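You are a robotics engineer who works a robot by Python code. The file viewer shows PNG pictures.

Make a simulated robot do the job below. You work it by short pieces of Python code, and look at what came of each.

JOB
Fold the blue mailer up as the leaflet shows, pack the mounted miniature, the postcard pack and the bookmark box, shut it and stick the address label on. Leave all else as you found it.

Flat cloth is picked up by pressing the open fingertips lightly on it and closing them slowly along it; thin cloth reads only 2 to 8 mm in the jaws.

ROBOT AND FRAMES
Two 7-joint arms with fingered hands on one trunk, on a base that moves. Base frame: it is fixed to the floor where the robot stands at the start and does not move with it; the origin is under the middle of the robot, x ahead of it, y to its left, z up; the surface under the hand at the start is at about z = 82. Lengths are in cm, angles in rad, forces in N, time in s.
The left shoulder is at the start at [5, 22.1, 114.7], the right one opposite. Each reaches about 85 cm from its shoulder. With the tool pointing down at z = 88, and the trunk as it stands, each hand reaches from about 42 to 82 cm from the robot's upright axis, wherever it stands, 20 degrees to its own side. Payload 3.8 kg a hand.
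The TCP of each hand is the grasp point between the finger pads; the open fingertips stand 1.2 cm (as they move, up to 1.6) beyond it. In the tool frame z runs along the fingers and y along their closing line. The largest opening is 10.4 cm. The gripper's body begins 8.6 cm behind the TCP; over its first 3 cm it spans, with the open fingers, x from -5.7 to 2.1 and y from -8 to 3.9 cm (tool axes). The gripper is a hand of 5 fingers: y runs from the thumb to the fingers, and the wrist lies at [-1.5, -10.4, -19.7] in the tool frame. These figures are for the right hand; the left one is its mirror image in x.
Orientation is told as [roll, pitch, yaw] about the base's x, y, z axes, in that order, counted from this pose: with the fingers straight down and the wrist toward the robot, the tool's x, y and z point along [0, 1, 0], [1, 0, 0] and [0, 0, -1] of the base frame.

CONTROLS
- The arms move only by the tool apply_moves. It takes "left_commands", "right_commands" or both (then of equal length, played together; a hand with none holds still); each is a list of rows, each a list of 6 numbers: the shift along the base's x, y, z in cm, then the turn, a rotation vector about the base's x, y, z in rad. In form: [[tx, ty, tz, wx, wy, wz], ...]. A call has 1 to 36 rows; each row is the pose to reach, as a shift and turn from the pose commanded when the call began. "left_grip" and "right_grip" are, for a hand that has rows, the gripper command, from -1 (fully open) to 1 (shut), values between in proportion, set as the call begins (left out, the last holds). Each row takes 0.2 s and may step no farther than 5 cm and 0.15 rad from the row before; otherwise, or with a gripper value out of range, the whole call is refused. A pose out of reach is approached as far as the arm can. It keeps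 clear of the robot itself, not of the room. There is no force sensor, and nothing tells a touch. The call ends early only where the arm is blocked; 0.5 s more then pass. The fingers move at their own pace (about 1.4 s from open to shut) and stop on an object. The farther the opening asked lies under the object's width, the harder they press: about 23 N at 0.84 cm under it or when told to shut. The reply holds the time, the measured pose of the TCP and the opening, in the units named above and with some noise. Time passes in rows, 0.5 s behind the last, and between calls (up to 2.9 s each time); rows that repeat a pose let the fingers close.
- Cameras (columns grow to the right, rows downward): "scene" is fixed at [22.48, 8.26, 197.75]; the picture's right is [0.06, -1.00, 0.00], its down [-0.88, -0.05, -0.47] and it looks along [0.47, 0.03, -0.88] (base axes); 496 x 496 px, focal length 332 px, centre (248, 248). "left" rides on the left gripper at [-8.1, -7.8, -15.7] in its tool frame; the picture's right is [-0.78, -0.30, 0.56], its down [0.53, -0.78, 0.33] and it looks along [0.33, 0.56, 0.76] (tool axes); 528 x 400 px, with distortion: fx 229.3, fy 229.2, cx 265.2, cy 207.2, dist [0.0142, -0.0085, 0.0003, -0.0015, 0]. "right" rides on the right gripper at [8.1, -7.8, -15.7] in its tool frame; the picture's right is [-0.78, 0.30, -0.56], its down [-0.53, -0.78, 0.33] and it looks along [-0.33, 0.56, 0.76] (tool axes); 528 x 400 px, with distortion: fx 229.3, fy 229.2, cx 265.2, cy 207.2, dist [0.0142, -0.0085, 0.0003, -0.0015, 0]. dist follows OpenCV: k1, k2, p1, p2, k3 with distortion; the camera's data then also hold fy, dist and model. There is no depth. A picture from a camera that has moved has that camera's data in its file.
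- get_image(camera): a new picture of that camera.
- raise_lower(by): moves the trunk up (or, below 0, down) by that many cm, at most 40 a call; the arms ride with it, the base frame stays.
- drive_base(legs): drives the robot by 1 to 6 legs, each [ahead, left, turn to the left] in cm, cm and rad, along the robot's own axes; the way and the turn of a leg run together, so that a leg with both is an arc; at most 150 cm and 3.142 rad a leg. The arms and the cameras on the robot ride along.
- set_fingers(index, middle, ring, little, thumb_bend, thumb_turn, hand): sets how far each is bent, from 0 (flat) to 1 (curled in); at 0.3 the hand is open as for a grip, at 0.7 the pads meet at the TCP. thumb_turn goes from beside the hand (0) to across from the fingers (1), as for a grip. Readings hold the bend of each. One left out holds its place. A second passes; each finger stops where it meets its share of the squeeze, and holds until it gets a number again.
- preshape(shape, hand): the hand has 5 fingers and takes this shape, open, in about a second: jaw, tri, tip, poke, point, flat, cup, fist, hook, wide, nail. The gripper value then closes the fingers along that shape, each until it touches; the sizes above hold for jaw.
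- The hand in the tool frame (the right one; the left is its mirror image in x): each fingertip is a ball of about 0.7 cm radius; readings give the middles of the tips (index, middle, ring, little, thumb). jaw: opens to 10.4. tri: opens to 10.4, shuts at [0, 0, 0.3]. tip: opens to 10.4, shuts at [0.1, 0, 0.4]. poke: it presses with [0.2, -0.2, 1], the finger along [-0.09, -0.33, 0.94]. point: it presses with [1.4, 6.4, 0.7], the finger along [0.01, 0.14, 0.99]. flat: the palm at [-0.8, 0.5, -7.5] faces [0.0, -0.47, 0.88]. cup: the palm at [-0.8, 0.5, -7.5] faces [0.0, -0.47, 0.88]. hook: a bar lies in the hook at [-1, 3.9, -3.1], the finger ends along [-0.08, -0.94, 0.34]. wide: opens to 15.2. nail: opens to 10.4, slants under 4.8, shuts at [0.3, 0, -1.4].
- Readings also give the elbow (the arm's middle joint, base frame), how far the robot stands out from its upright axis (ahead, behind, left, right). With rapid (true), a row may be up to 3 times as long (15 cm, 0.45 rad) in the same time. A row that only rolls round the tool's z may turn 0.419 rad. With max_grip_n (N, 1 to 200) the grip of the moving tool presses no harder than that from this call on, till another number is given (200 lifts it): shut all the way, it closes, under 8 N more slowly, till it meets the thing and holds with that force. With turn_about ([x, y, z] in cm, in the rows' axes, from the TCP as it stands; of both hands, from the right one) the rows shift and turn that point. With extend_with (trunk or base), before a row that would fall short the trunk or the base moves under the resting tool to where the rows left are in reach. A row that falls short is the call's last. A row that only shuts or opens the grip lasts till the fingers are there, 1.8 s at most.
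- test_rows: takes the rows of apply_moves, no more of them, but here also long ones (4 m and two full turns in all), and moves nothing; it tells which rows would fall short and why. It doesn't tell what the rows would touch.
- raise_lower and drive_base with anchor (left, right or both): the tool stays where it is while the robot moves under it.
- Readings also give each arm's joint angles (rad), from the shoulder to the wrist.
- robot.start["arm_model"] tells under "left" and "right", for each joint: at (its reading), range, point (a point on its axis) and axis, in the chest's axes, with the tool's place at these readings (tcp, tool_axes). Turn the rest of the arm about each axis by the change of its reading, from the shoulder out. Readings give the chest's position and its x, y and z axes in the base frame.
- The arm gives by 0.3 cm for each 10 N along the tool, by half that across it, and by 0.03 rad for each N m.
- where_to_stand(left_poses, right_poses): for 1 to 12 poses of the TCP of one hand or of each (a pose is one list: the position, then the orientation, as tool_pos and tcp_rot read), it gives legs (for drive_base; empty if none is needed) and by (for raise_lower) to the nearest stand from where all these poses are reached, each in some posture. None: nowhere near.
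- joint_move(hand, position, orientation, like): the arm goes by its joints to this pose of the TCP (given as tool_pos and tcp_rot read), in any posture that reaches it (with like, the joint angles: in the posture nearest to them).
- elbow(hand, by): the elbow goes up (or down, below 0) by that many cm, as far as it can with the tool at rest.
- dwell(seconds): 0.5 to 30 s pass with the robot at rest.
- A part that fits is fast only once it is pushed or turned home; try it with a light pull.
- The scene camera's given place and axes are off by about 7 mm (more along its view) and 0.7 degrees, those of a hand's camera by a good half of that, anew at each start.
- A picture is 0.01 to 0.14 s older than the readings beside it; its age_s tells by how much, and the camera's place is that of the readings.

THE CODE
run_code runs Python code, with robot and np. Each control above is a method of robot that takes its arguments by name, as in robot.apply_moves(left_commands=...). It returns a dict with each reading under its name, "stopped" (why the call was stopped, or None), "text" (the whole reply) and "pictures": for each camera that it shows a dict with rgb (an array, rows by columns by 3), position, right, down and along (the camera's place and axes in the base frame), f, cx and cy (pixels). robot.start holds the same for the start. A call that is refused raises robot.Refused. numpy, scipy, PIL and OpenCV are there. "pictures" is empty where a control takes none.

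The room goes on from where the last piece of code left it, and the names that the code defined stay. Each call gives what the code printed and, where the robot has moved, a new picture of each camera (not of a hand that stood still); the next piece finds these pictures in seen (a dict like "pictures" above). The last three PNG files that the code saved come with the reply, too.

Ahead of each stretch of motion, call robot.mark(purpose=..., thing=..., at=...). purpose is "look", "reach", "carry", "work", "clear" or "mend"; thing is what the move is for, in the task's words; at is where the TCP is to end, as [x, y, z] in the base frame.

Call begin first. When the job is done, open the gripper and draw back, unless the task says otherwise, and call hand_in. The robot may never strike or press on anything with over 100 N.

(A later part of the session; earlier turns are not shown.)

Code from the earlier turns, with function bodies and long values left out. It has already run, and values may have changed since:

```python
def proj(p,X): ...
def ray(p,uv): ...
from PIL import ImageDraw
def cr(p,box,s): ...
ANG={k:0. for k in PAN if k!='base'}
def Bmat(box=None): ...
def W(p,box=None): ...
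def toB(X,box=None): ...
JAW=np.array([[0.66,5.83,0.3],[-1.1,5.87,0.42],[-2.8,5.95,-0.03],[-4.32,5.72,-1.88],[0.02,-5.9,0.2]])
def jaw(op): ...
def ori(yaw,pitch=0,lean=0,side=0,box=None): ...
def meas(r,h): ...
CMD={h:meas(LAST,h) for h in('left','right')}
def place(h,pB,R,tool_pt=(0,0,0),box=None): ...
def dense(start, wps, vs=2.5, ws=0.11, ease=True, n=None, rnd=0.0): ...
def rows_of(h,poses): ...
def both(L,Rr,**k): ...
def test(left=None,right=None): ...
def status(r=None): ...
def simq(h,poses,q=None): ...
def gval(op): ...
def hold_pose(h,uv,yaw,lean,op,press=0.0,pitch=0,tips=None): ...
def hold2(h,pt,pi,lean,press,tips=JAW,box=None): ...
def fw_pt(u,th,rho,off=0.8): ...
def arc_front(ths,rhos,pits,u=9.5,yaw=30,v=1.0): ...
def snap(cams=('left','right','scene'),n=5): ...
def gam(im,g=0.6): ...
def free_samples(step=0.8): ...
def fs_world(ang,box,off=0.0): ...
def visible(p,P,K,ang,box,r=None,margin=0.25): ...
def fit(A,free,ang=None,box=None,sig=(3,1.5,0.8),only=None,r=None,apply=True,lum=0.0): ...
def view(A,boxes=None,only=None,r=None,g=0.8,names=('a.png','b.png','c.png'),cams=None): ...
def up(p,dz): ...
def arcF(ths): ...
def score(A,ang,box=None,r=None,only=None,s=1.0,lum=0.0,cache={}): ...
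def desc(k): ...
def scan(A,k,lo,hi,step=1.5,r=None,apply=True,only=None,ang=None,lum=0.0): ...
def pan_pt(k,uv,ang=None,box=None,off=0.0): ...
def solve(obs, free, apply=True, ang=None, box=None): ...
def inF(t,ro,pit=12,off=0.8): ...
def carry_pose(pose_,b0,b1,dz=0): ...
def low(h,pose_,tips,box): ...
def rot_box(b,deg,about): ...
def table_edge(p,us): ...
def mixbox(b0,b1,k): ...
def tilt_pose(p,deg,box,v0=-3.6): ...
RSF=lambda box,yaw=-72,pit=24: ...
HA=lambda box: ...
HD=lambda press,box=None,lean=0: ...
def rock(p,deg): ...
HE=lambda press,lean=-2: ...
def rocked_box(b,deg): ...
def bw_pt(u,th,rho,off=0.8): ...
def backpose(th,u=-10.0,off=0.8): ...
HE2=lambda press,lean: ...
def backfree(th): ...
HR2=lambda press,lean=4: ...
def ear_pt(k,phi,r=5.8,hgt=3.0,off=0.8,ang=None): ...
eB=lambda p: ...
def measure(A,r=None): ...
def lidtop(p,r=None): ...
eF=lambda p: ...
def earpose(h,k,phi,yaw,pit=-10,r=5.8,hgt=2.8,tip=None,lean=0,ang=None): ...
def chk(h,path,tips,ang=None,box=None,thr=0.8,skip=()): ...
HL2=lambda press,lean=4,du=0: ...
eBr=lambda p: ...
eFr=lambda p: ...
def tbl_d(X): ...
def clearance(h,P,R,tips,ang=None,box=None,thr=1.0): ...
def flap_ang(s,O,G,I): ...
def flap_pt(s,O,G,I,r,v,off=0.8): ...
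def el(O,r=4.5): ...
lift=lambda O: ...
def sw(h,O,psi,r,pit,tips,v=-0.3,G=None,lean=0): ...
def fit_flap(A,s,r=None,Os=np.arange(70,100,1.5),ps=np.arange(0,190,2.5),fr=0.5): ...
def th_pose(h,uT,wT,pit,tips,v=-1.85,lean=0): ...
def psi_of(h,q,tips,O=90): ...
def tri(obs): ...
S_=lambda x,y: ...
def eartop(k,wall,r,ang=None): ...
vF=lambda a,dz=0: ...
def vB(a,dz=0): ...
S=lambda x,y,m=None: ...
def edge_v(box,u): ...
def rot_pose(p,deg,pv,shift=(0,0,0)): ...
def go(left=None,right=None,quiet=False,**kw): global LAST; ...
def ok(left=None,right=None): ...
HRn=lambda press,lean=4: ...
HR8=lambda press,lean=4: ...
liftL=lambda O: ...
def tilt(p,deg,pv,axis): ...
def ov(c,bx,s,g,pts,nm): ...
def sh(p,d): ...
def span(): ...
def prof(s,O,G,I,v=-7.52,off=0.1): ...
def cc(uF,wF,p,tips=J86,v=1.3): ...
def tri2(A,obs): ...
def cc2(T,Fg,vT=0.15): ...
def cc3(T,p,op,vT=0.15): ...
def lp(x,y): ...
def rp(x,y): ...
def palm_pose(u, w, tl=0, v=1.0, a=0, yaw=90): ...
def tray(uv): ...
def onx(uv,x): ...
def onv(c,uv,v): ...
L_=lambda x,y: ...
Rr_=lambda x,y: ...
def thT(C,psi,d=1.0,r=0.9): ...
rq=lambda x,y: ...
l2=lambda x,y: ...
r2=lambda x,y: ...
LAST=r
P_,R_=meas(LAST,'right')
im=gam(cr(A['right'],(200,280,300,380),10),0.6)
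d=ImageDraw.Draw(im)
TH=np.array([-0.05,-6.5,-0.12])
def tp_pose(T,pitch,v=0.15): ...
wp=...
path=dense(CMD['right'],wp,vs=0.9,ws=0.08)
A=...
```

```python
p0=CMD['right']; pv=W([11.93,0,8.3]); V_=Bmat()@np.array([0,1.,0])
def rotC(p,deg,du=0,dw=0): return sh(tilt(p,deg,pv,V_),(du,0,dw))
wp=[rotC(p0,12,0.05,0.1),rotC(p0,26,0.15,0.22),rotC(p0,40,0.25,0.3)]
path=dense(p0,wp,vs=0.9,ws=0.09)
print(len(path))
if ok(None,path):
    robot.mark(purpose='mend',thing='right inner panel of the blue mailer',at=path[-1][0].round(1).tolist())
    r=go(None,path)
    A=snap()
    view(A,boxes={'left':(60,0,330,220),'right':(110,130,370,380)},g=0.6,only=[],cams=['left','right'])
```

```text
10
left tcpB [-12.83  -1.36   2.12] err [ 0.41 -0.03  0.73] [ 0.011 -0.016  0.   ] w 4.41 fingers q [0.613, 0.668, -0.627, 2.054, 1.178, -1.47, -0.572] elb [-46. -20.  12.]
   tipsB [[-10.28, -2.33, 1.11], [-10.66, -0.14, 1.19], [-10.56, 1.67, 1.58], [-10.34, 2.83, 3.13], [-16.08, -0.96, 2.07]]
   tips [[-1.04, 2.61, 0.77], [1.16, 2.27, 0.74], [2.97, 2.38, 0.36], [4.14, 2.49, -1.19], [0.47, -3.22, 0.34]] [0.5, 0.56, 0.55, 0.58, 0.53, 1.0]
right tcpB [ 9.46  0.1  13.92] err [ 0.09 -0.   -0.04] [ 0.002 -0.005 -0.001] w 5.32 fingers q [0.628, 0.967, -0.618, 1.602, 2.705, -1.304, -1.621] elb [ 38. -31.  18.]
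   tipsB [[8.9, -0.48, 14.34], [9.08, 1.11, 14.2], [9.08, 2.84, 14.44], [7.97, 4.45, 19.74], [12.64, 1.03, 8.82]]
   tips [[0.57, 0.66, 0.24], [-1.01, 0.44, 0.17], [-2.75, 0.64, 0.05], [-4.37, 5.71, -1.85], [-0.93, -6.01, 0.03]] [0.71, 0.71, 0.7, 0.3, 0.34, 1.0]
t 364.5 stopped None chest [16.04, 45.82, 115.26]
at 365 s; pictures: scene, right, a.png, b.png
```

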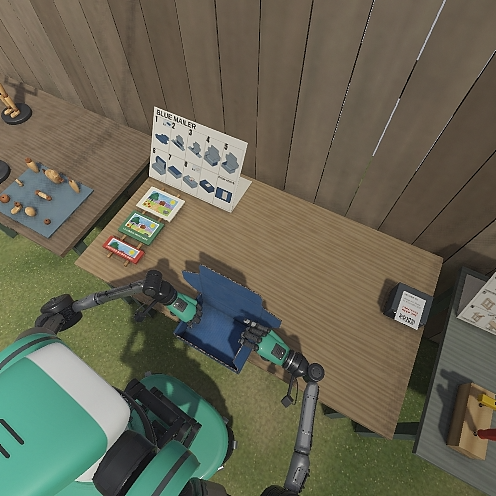

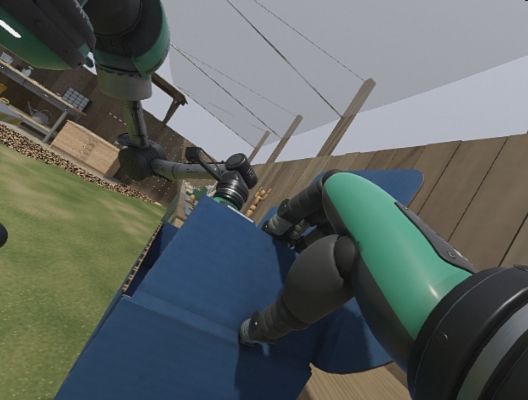

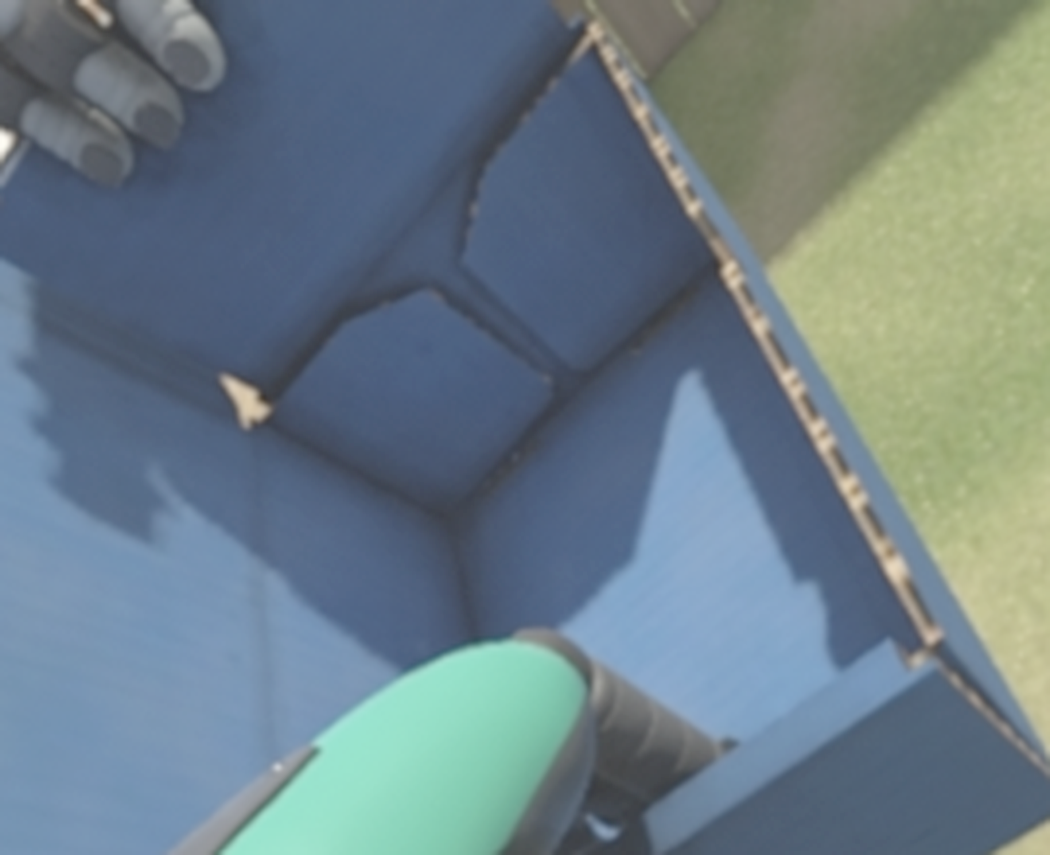

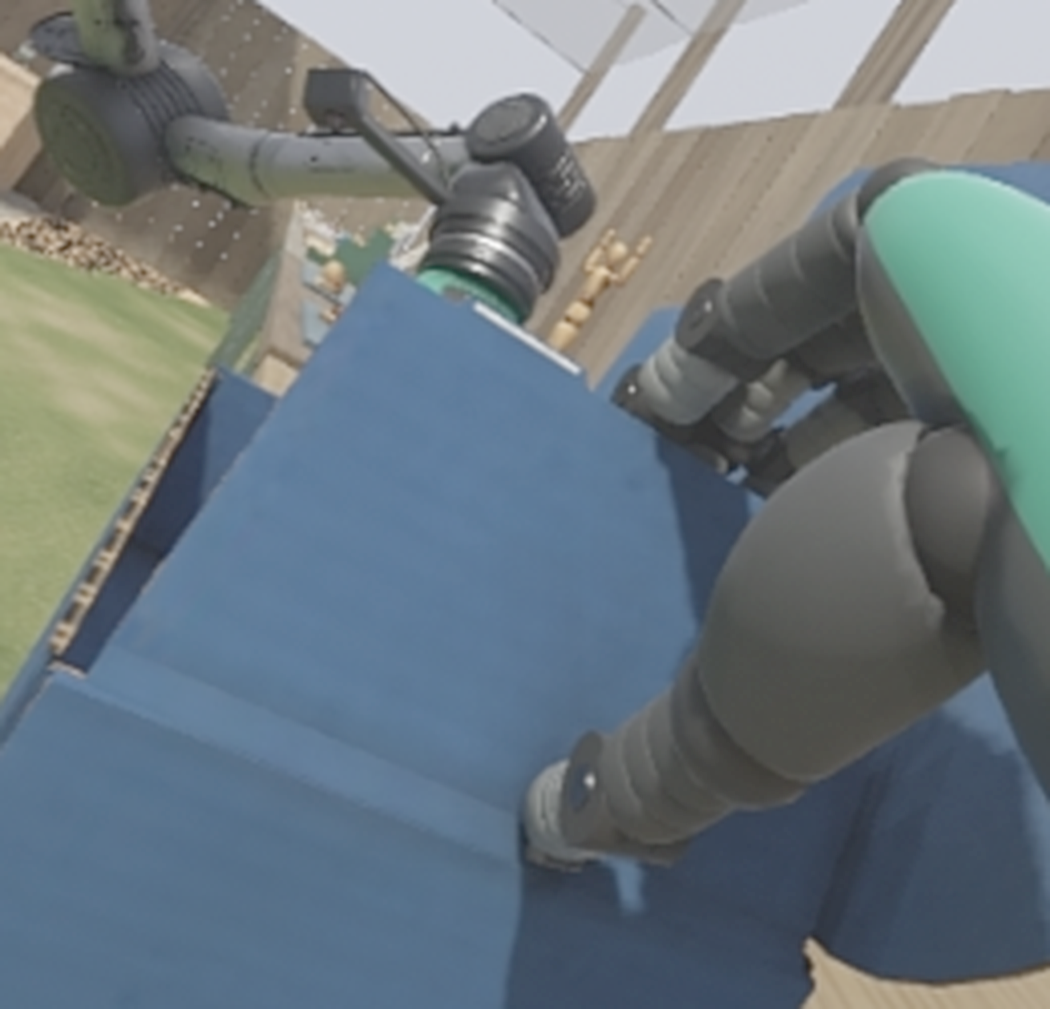

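```python
for nm,obs in dict(Icorner={'left':l2(550,3),'right':rp(113,645)},walltop={'left':l2(578,22),'right':rp(55,676)}).items():
    X,e=tri2(A,obs); print(nm,toB(X).round(2),e)
o=toB(A['right']['position']); print('cam',o)
def onr(c,uv,C,Ln,rng=(8,25)):
    o=toB(A[c]['position']); d=Bmat().T@ray(A[c],uv)[0]; ts=np.linspace(*rng,2000); X=o+ts[:,None]*d; e=np.hypot(X[:,0]-C[0],X[:,2]-C[1])-Ln; i=np.where(np.diff(np.sign(e))!=0)[0]; return X[i].round(2)
print('edge',onr('right',rp(384,262),(11.8,8.25),7.3))
print('back I',onv('left',l2(222,375),7.5))
print('tabB end',onv('right',rp(580,374),-2.7))
gam(cr(A['right'],(110,260,170,320),16),0.6).save('a.png')
gam(cr(A['left'],(100,80,150,120),20),0.6).save('b.png')
```

```text
Icorner [12.07 -7.28  8.26] [0.16, 0.16]
walltop [12.   -7.64  7.5 ] [0.09, 0.09]
cam [27.03  -8.422 15.751]
edge [[13.51 -7.13 15.35]
 [ 9.67 -6.76 15.23]]
back I [11.96  7.5   8.57]
tabB end [10.44 -2.7  15.46]
at 365 s; pictures: a.png, b.png
```

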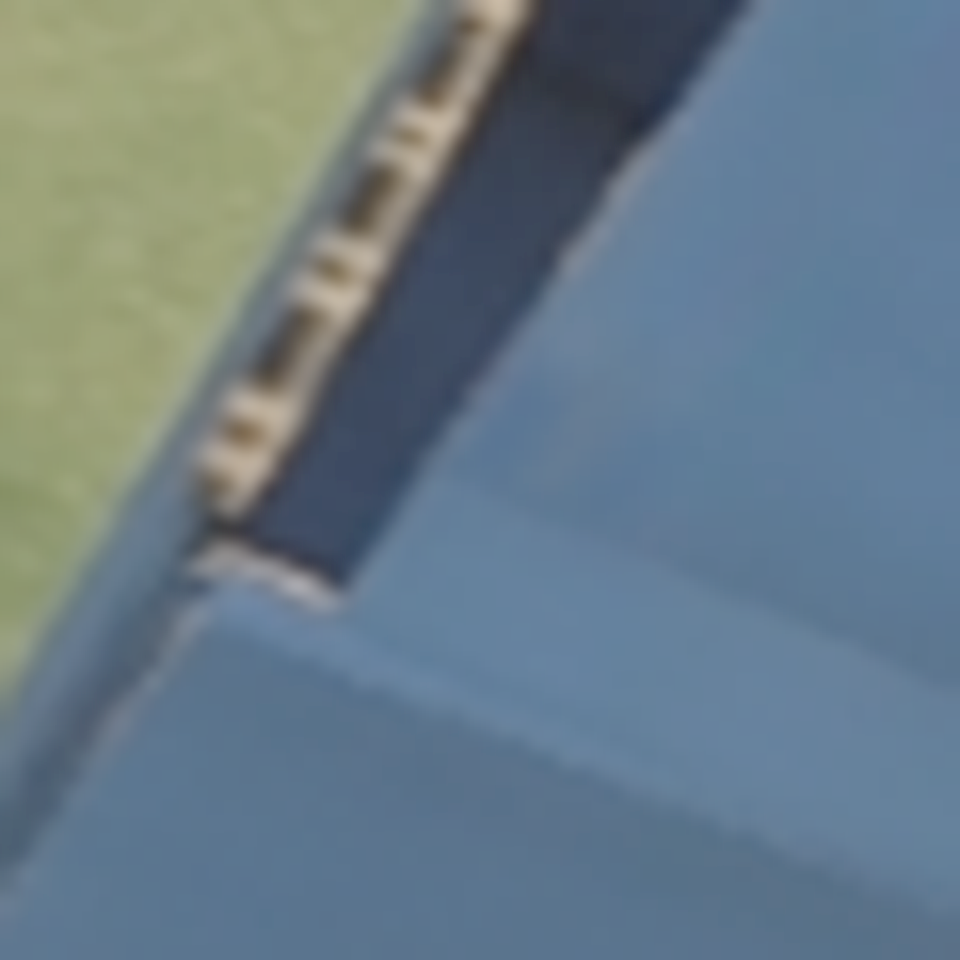

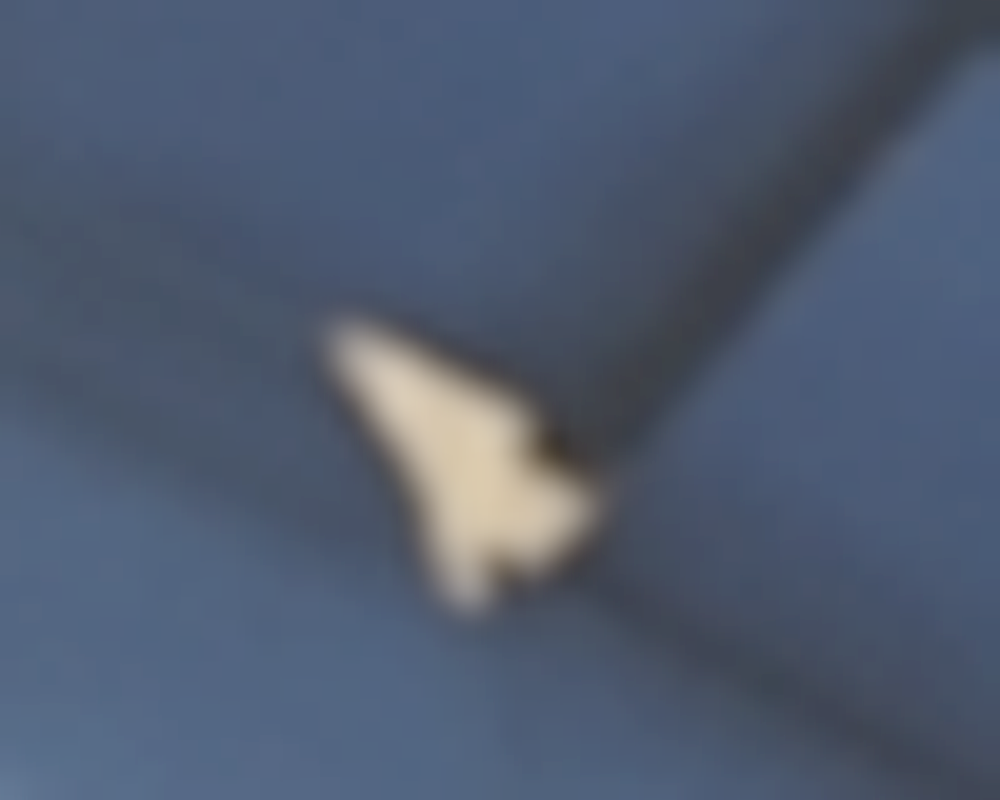

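```python
def tj(T,pitch,op,v=0.15): return place('right',(T[0],v,T[1]),ori(90,pitch,0),jaw(op)[4])
p0=CMD['right']
path=dense(p0,[p0[:2]+(1,),tj((14.6,8.3),55,10.4),tj((16.3,7.7),52,10.4),tj((17.8,7.1),50,10.4)],vs=1.2,ws=0.1)
path=[p0]+path
p1=tj((17.8,7.1),50,2.6)
path2=dense(path[-1],[p1],n=3,ease=False)
print(ok(None,path+path2))
robot.mark(purpose='mend',thing='right inner panel of the blue mailer',at=p1[0].round(1).tolist())
r=go(None,path,right_grip=-1,quiet=True)
r=go(None,path2+[p1],right_grip=gval(2.6))
A=snap()
view(A,boxes={'left':(60,0,330,220),'right':(110,130,370,380)},g=0.6,only=[],cams=['left','right'])
m=proj(A['scene'],W([12,0,8]))[0].astype(int); gam(cr(A['scene'],(m[0]-45,m[1]-45,m[0]+45,m[1]+45),11),0.7).save('c.png')
```

```text
True
left tcpB [-12.84  -1.37   2.12] err [ 0.4  -0.05  0.73] [ 0.011 -0.016  0.   ] w 4.41 fingers q [0.613, 0.668, -0.628, 2.051, 1.176, -1.468, -0.572] elb [-45. -20.  13.]
   tipsB [[-10.28, -2.34, 1.11], [-10.67, -0.15, 1.19], [-10.57, 1.66, 1.58], [-10.35, 2.82, 3.13], [-16.08, -0.97, 2.07]]
   tips [[-1.04, 2.61, 0.77], [1.16, 2.27, 0.74], [2.97, 2.38, 0.36], [4.14, 2.49, -1.19], [0.47, -3.22, 0.34]] [0.5, 0.56, 0.55, 0.58, 0.53, 1.0]
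right tcpB [16.78  0.1   8.98] err [ 0.1  -0.05  0.11] [ 0.006  0.004 -0.005] w 5.25 jaw q [0.578, 0.937, -0.49, 1.4, 2.531, -1.518, -1.634] elb [ 38. -31.  17.]
   tipsB [[13.57, -0.49, 12.27], [14.81, 1.17, 10.76], [14.7, 2.84, 11.34], [14.92, 4.3, 13.29], [18.43, 0.06, 6.51]]
   tips [[0.59, 4.59, 0.36], [-1.07, 2.63, 0.39], [-2.74, 3.14, 0.11], [-4.21, 4.5, -1.29], [0.05, -2.95, 0.31]] [0.4, 0.55, 0.51, 0.43, 0.5, 1.0]
t 368.0 stopped None chest [15.99, 45.84, 115.31]
at 368 s; pictures: scene, right, a.png, b.png, c.png
```

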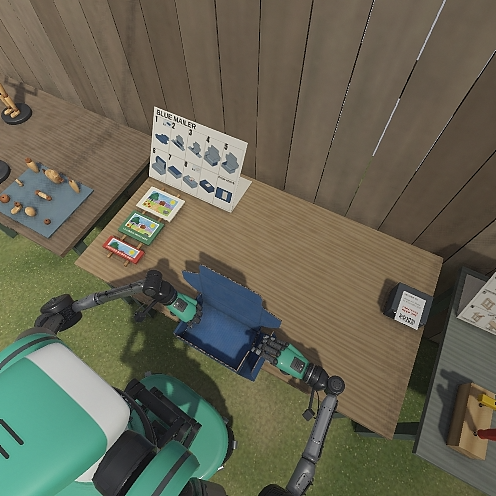

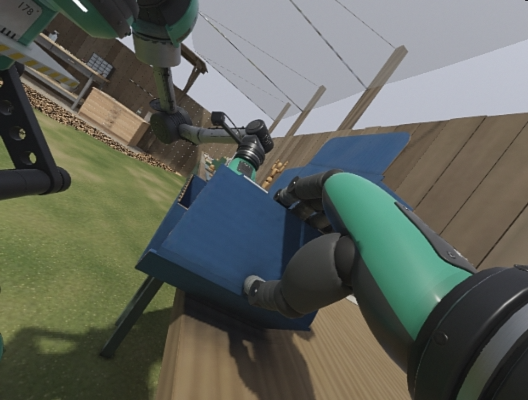

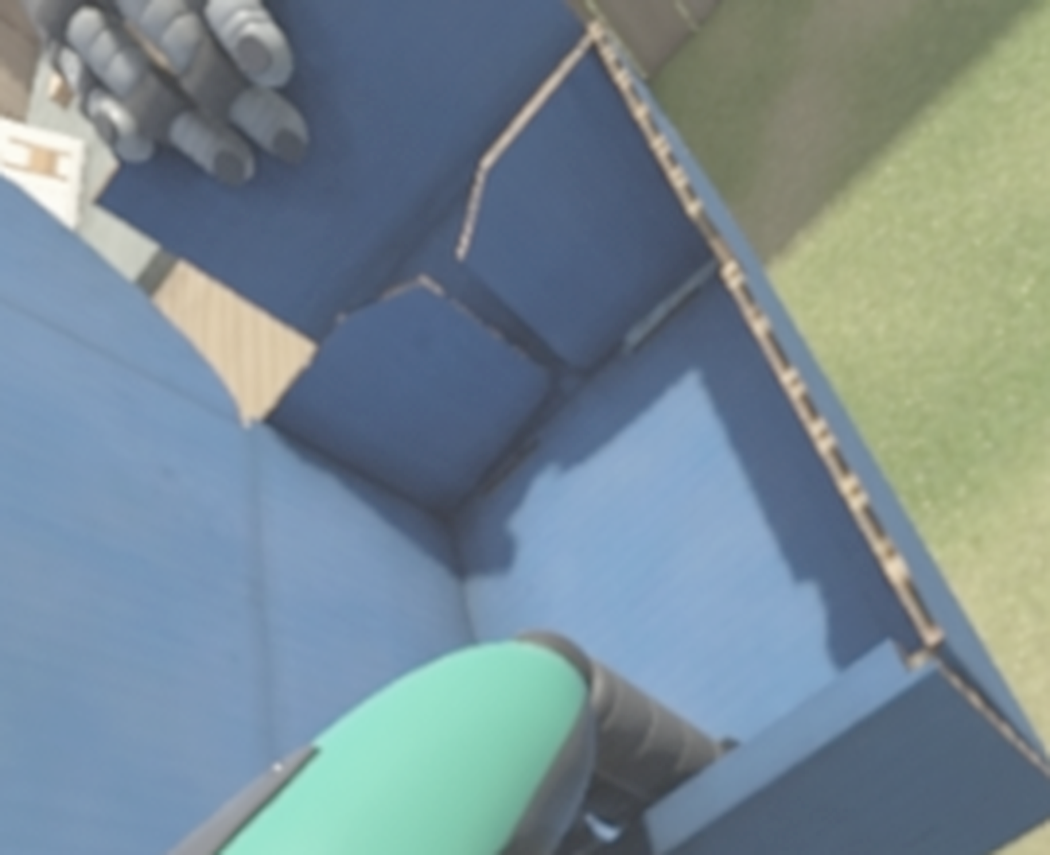

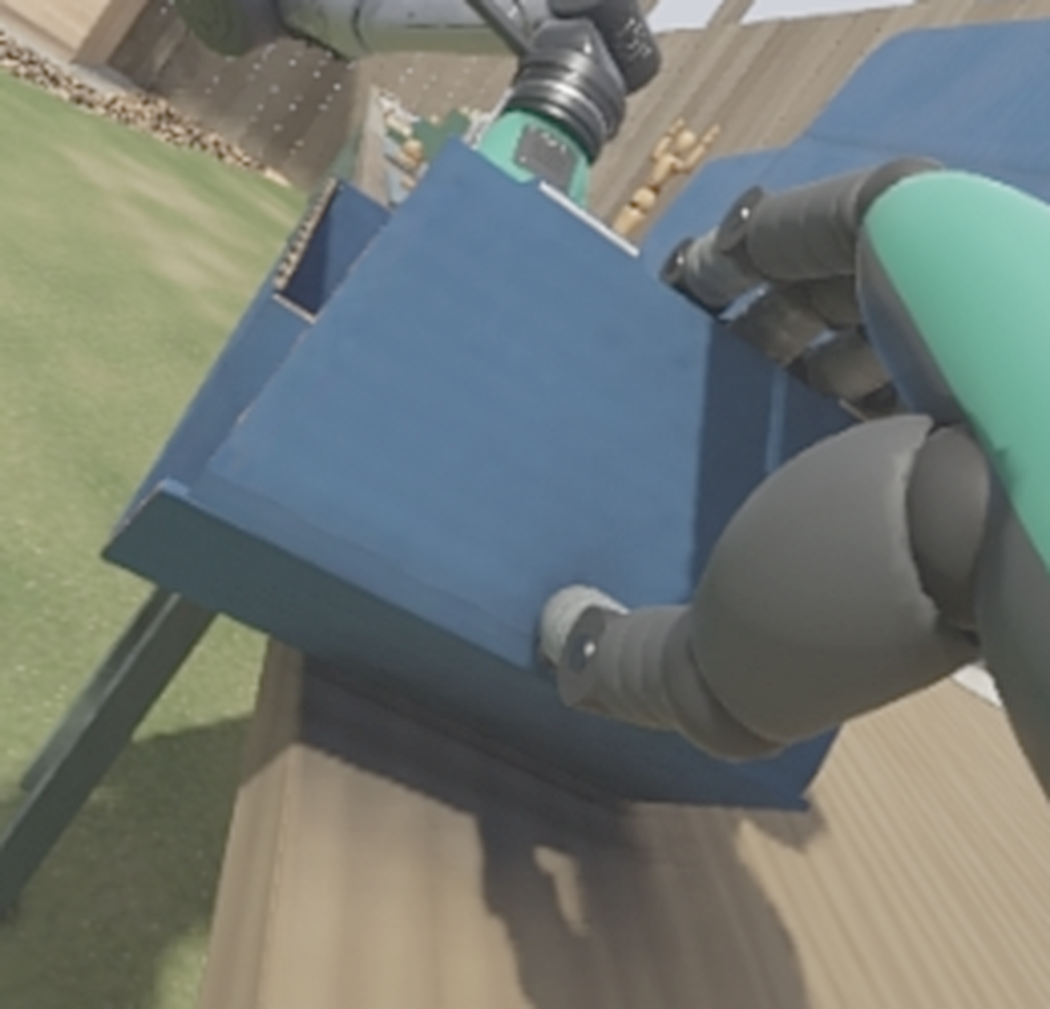

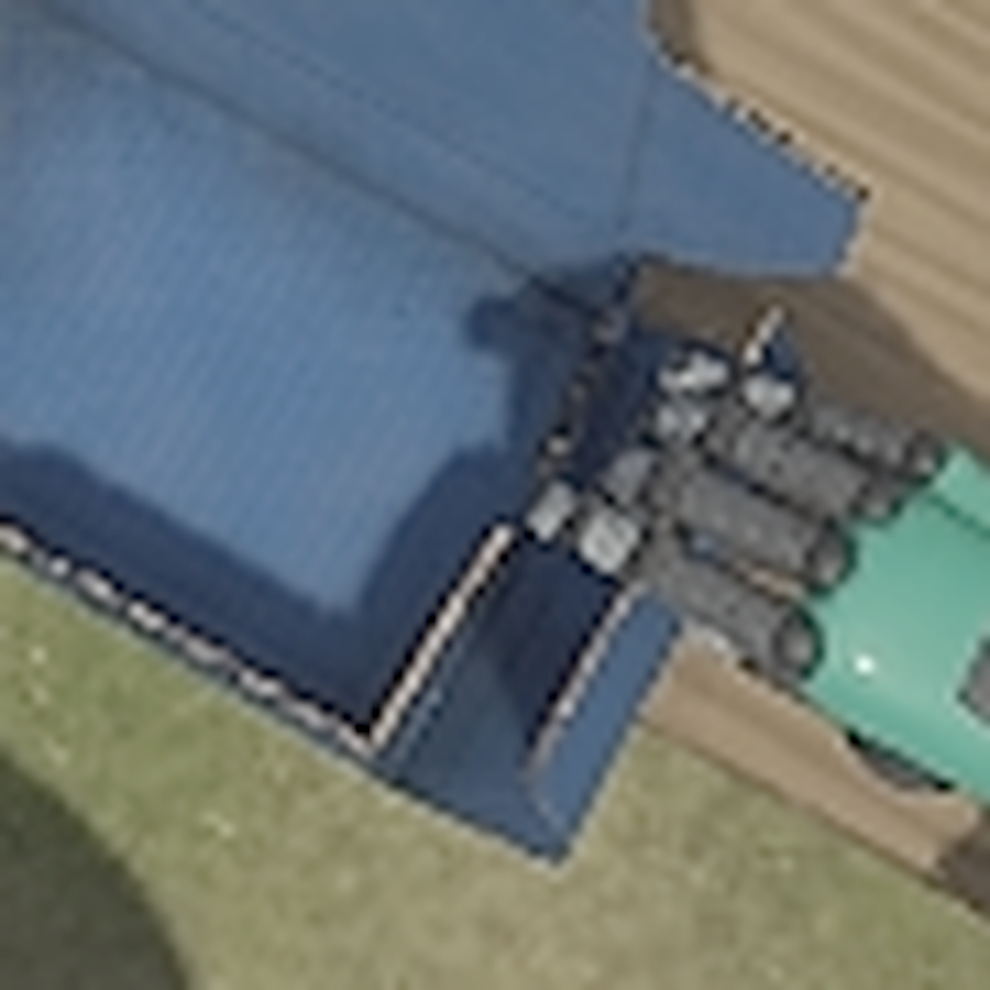

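```python
p0=CMD['right']
pa=place('right',(20.5,0.15,9.3),ori(90,56,0))
path=[p0]+dense(p0,[sh(p0,(0.9,0,0.9)),pa],vs=1.6,ws=0.1)
print([toB(p[0]+JAW@p[1].T)[[1,4]][:,[0,2]].round(1).tolist() for p in path])
if ok(None,path):
    robot.mark(purpose='mend',thing='right inner panel of the blue mailer',at=pa[0].round(1).tolist())
    r=go(None,path,right_grip=-1)
    A=snap()
    view(A,boxes={'left':(0,0,330,220),'right':(80,100,370,380)},g=0.6,only=[],cams=['left','right'])
    gam(cr(A['scene'],(m[0]-45,m[1]-45,m[0]+45,m[1]+45),11),0.7).save('c.png')
```

```text
[[[12.6, 13.1], [20.3, 4.2]], [[13.0, 13.5], [20.7, 4.6]], [[13.8, 14.0], [21.4, 5.0]], [[15.1, 14.0], [22.4, 4.7]], [[16.3, 13.9], [23.2, 4.4]], [[16.9, 13.9], [23.6, 4.3]]]
left tcpB [-12.85  -1.37   2.12] err [ 0.39 -0.04  0.73] [ 0.011 -0.018  0.   ] w 4.41 fingers q [0.613, 0.668, -0.628, 2.053, 1.176, -1.468, -0.572] elb [-45. -20.  13.]
   tipsB [[-10.29, -2.34, 1.11], [-10.68, -0.15, 1.2], [-10.58, 1.66, 1.59], [-10.36, 2.82, 3.13], [-16.1, -0.97, 2.06]]
   tips [[-1.04, 2.61, 0.77], [1.16, 2.27, 0.74], [2.97, 2.38, 0.36], [4.14, 2.49, -1.19], [0.47, -3.22, 0.34]] [0.5, 0.56, 0.55, 0.58, 0.53, 1.0]
right tcpB [20.5   0.19  9.5 ] err [0.   0.04 0.2 ] [-0.003  0.007  0.004] w 9.41 jaw q [0.604, 0.895, -0.456, 1.216, 2.594, -1.682, -1.669] elb [ 37. -30.  17.]
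   tipsB [[17.11, -0.41, 14.17], [16.88, 1.32, 14.23], [17.17, 2.95, 14.38], [18.81, 4.48, 15.32], [23.67, 0.18, 4.52]]
   tips [[0.6, 5.77, 0.24], [-1.13, 5.95, 0.39], [-2.76, 5.91, 0.06], [-4.28, 5.79, -1.84], [0.01, -5.9, 0.12]] [0.32, 0.3, 0.3, 0.3, 0.35, 0.97]
t 374.4 stopped None chest [16.03, 45.85, 115.31]
at 377 s; pictures: scene, right, a.png, b.png, c.png
```

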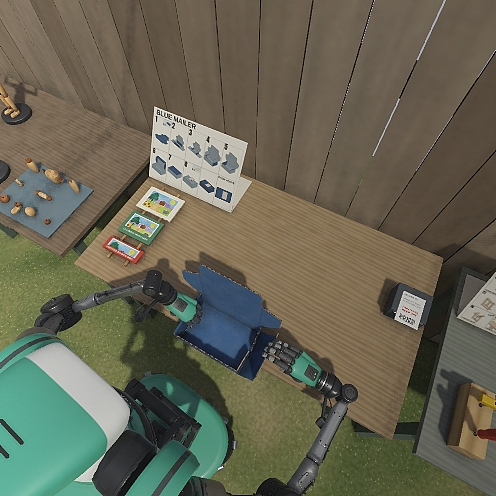

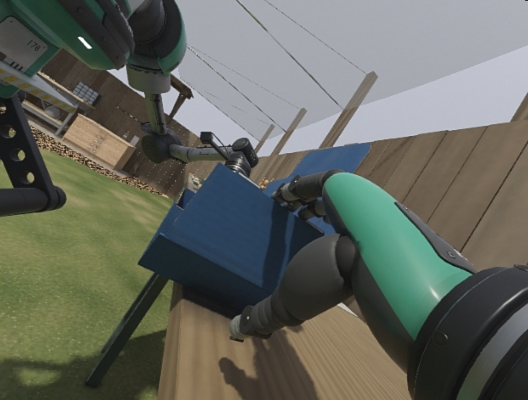

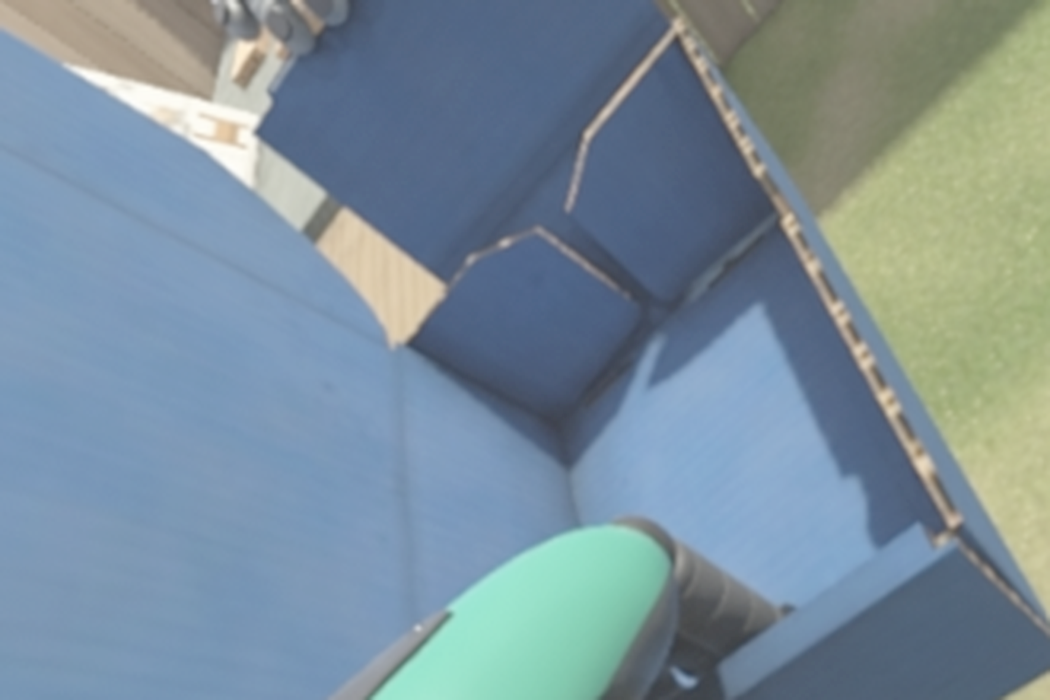

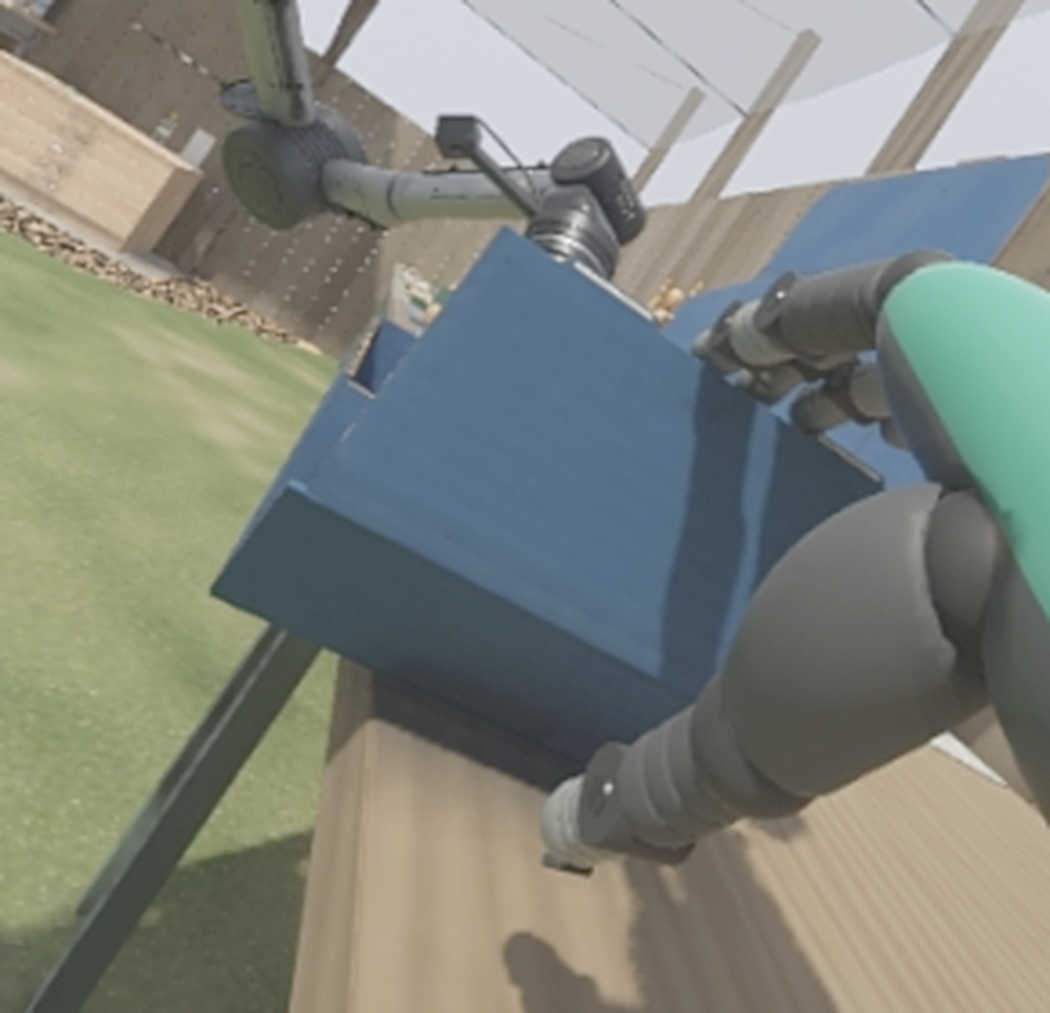

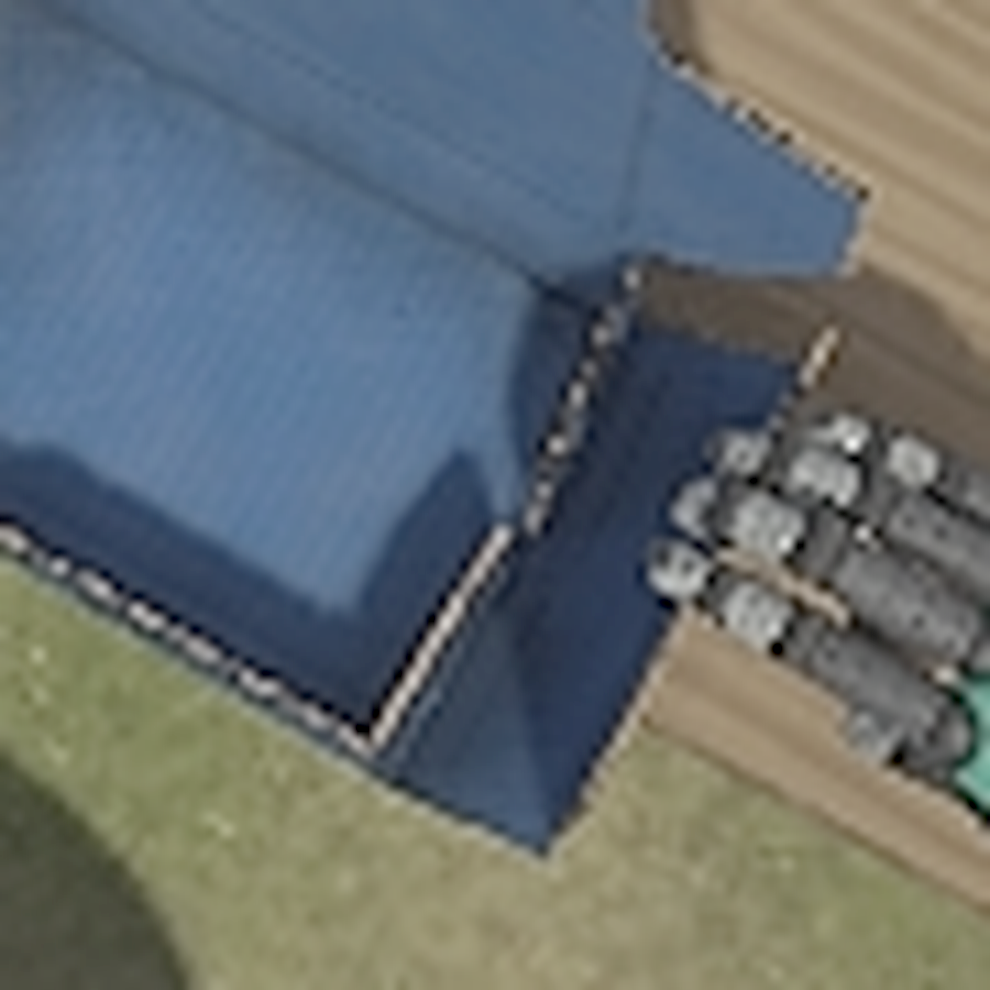

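```python
p0=CMD['right']
path=dense(p0,[sh(p0,(0.3,0,2.2))],n=4)
r=go(None,path)
A=snap()
ANG.update(Or=52,Gr=35,Ir=20)
view(A,boxes={'left':(0,0,330,220),'right':(80,100,370,380)},g=0.6,only=[],cams=['left','right'])
gam(cr(A['scene'],(m[0]-45,m[1]-45,m[0]+45,m[1]+45),11),0.7).save('c.png')
```

```text
left tcpB [-12.85  -1.37   2.12] err [ 0.39 -0.04  0.73] [ 0.011 -0.018  0.   ] w 4.41 fingers q [0.616, 0.668, -0.627, 2.056, 1.178, -1.473, -0.569] elb [-45. -20.  12.]
   tipsB [[-10.29, -2.34, 1.11], [-10.59, -0.09, 1.22], [-10.58, 1.66, 1.59], [-10.36, 2.82, 3.13], [-16.1, -0.97, 2.06]]
   tips [[-1.04, 2.61, 0.77], [1.21, 2.36, 0.71], [2.97, 2.38, 0.36], [4.14, 2.49, -1.19], [0.47, -3.22, 0.34]] [0.5, 0.56, 0.55, 0.58, 0.53, 1.0]
right tcpB [20.88  0.12 11.5 ] err [ 0.08 -0.03 -0.  ] [-0.003  0.004  0.001] w 9.41 jaw q [0.6, 0.922, -0.415, 1.271, 2.608, -1.67, -1.613] elb [ 37. -31.  17.]
   tipsB [[17.47, -0.47, 16.16], [17.25, 1.26, 16.22], [17.54, 2.89, 16.37], [19.19, 4.41, 17.32], [24.06, 0.1, 6.53]]
   tips [[0.6, 5.77, 0.24], [-1.13, 5.95, 0.39], [-2.76, 5.91, 0.06], [-4.28, 5.79, -1.84], [0.01, -5.9, 0.12]] [0.32, 0.3, 0.3, 0.3, 0.35, 0.97]
t 379.8 stopped None chest [16.24, 45.82, 115.16]
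at 382 s; pictures: scene, right, a.png, b.png, c.png
```

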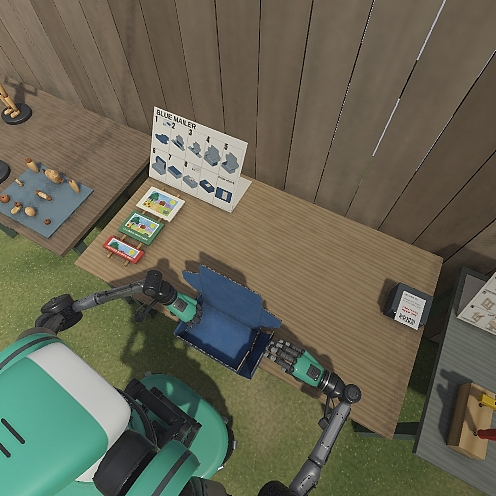

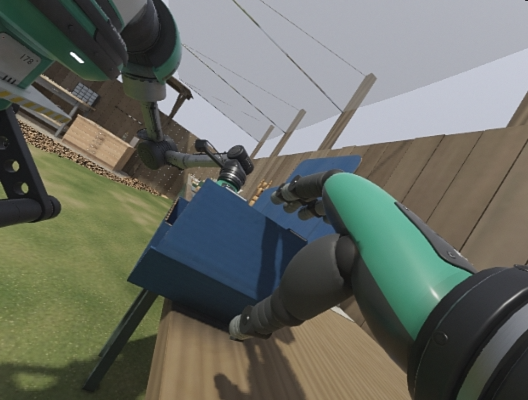

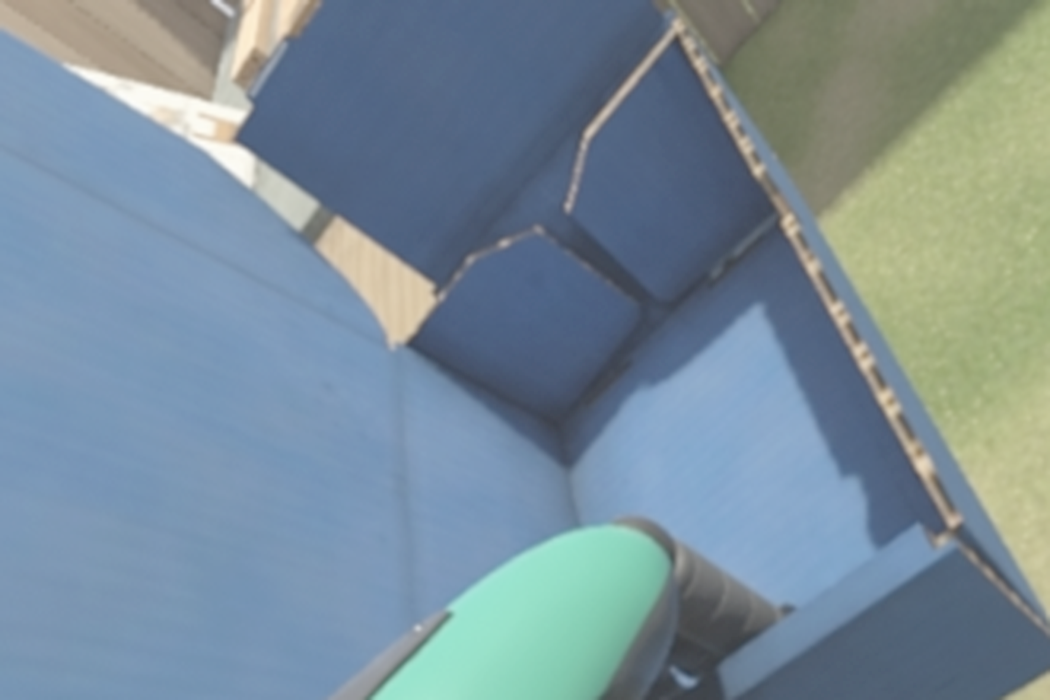

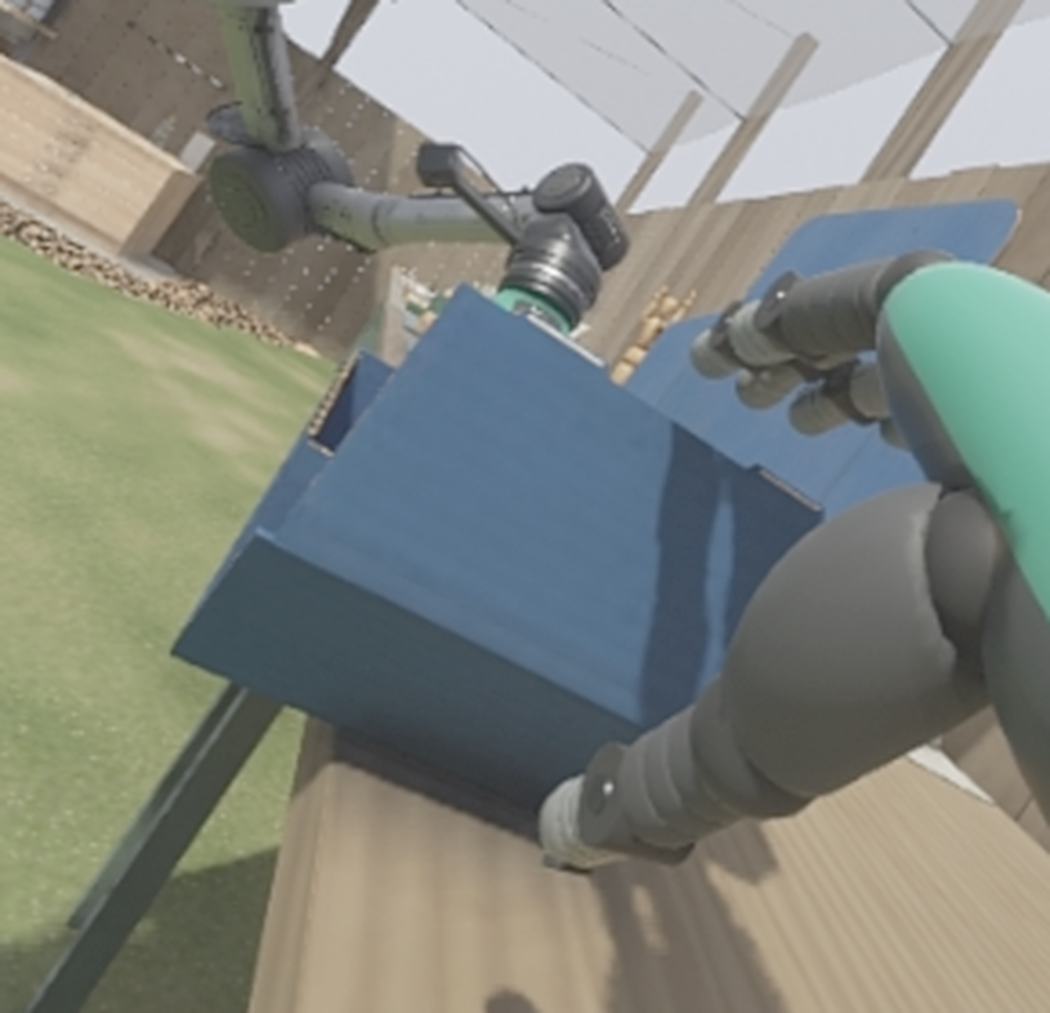

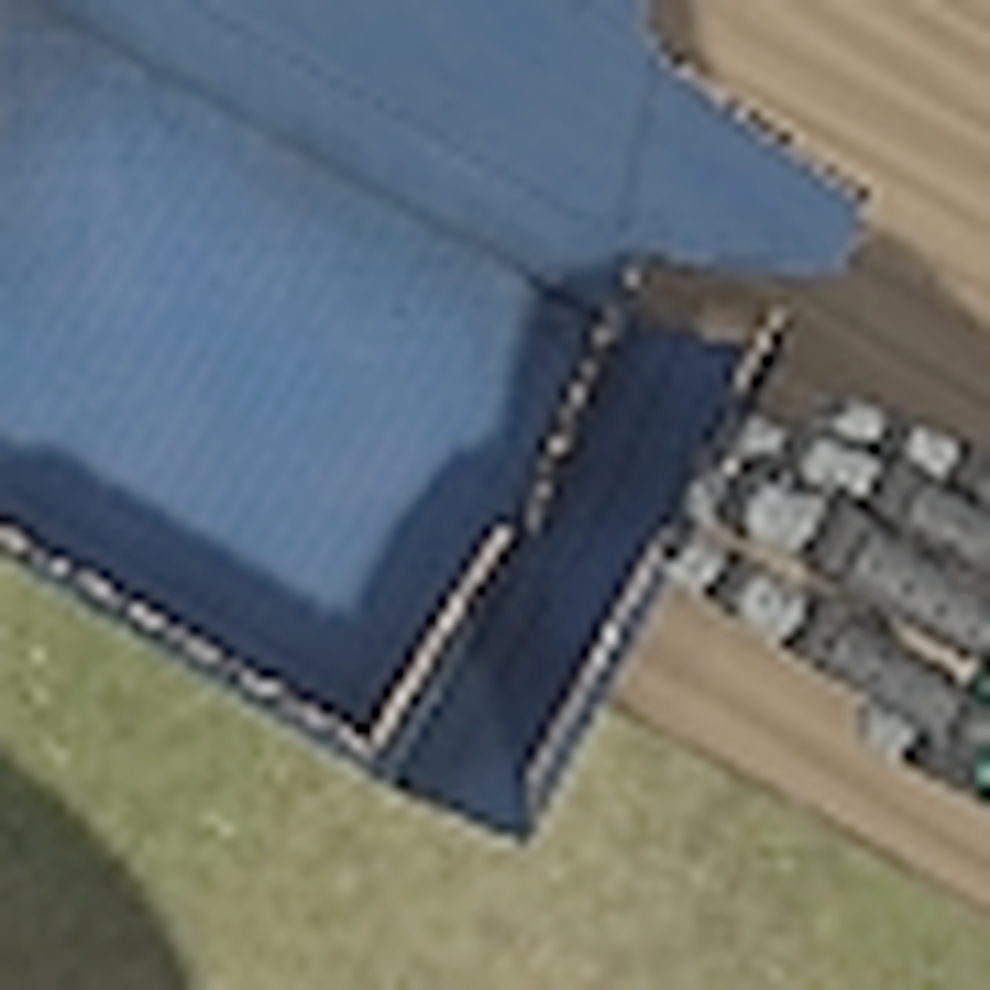

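```python
l3=lambda x,y:(x/3.182-.5,y/3.182-.5); r3=lambda x,y:(80+x/3.621-.5,100+y/3.621-.5)
print('walltop',onr('right',r3(260,531),(12.03,0),7.62,(8,30)))
print('tab back',[ (toB(tri2(A,{'left':l3(*a_),'right':r3(*b_)})[0]).round(2),tri2(A,{'left':l3(*a_),'right':r3(*b_)})[1]) for a_,b_ in [((252,97),(821,511)),((287,43),(760,468))]])
print('back corner',onv('left',l3(235,138),7.22),'back walltop',onv('left',l3(437,293),7.6))
ANG.update(Or=57,Gr=30,Ir=15)
a,b=fit(A,['Or','Gr','Ir'],sig=(2,1.2,0.7),apply=False)
print(toB(pan_pt('Ir',(20.35,0),a)).round(2),toB(pan_pt('Ir',(27.65,0),a)).round(2))
gam(cr(A['right'],(130,200,210,280),12),0.6).save('a.png')
```

```text
walltop [[16.42 -7.54  6.24]]
tab back [(array([16.55,  5.42, 14.06]), [0.31, 0.31]), (array([16.4 ,  2.98, 14.1 ]), [0.32, 0.32])]
back corner [16.81  7.22 13.5 ] back walltop [16.46  7.6   5.65]
fit {'Or': 65.69, 'Gr': -7.21, 'Ir': 55.29} th deg -26.12 score 31.24
[15.53 -0.    7.54] [12.59  0.   14.22]
at 382 s; pictures: a.png
```

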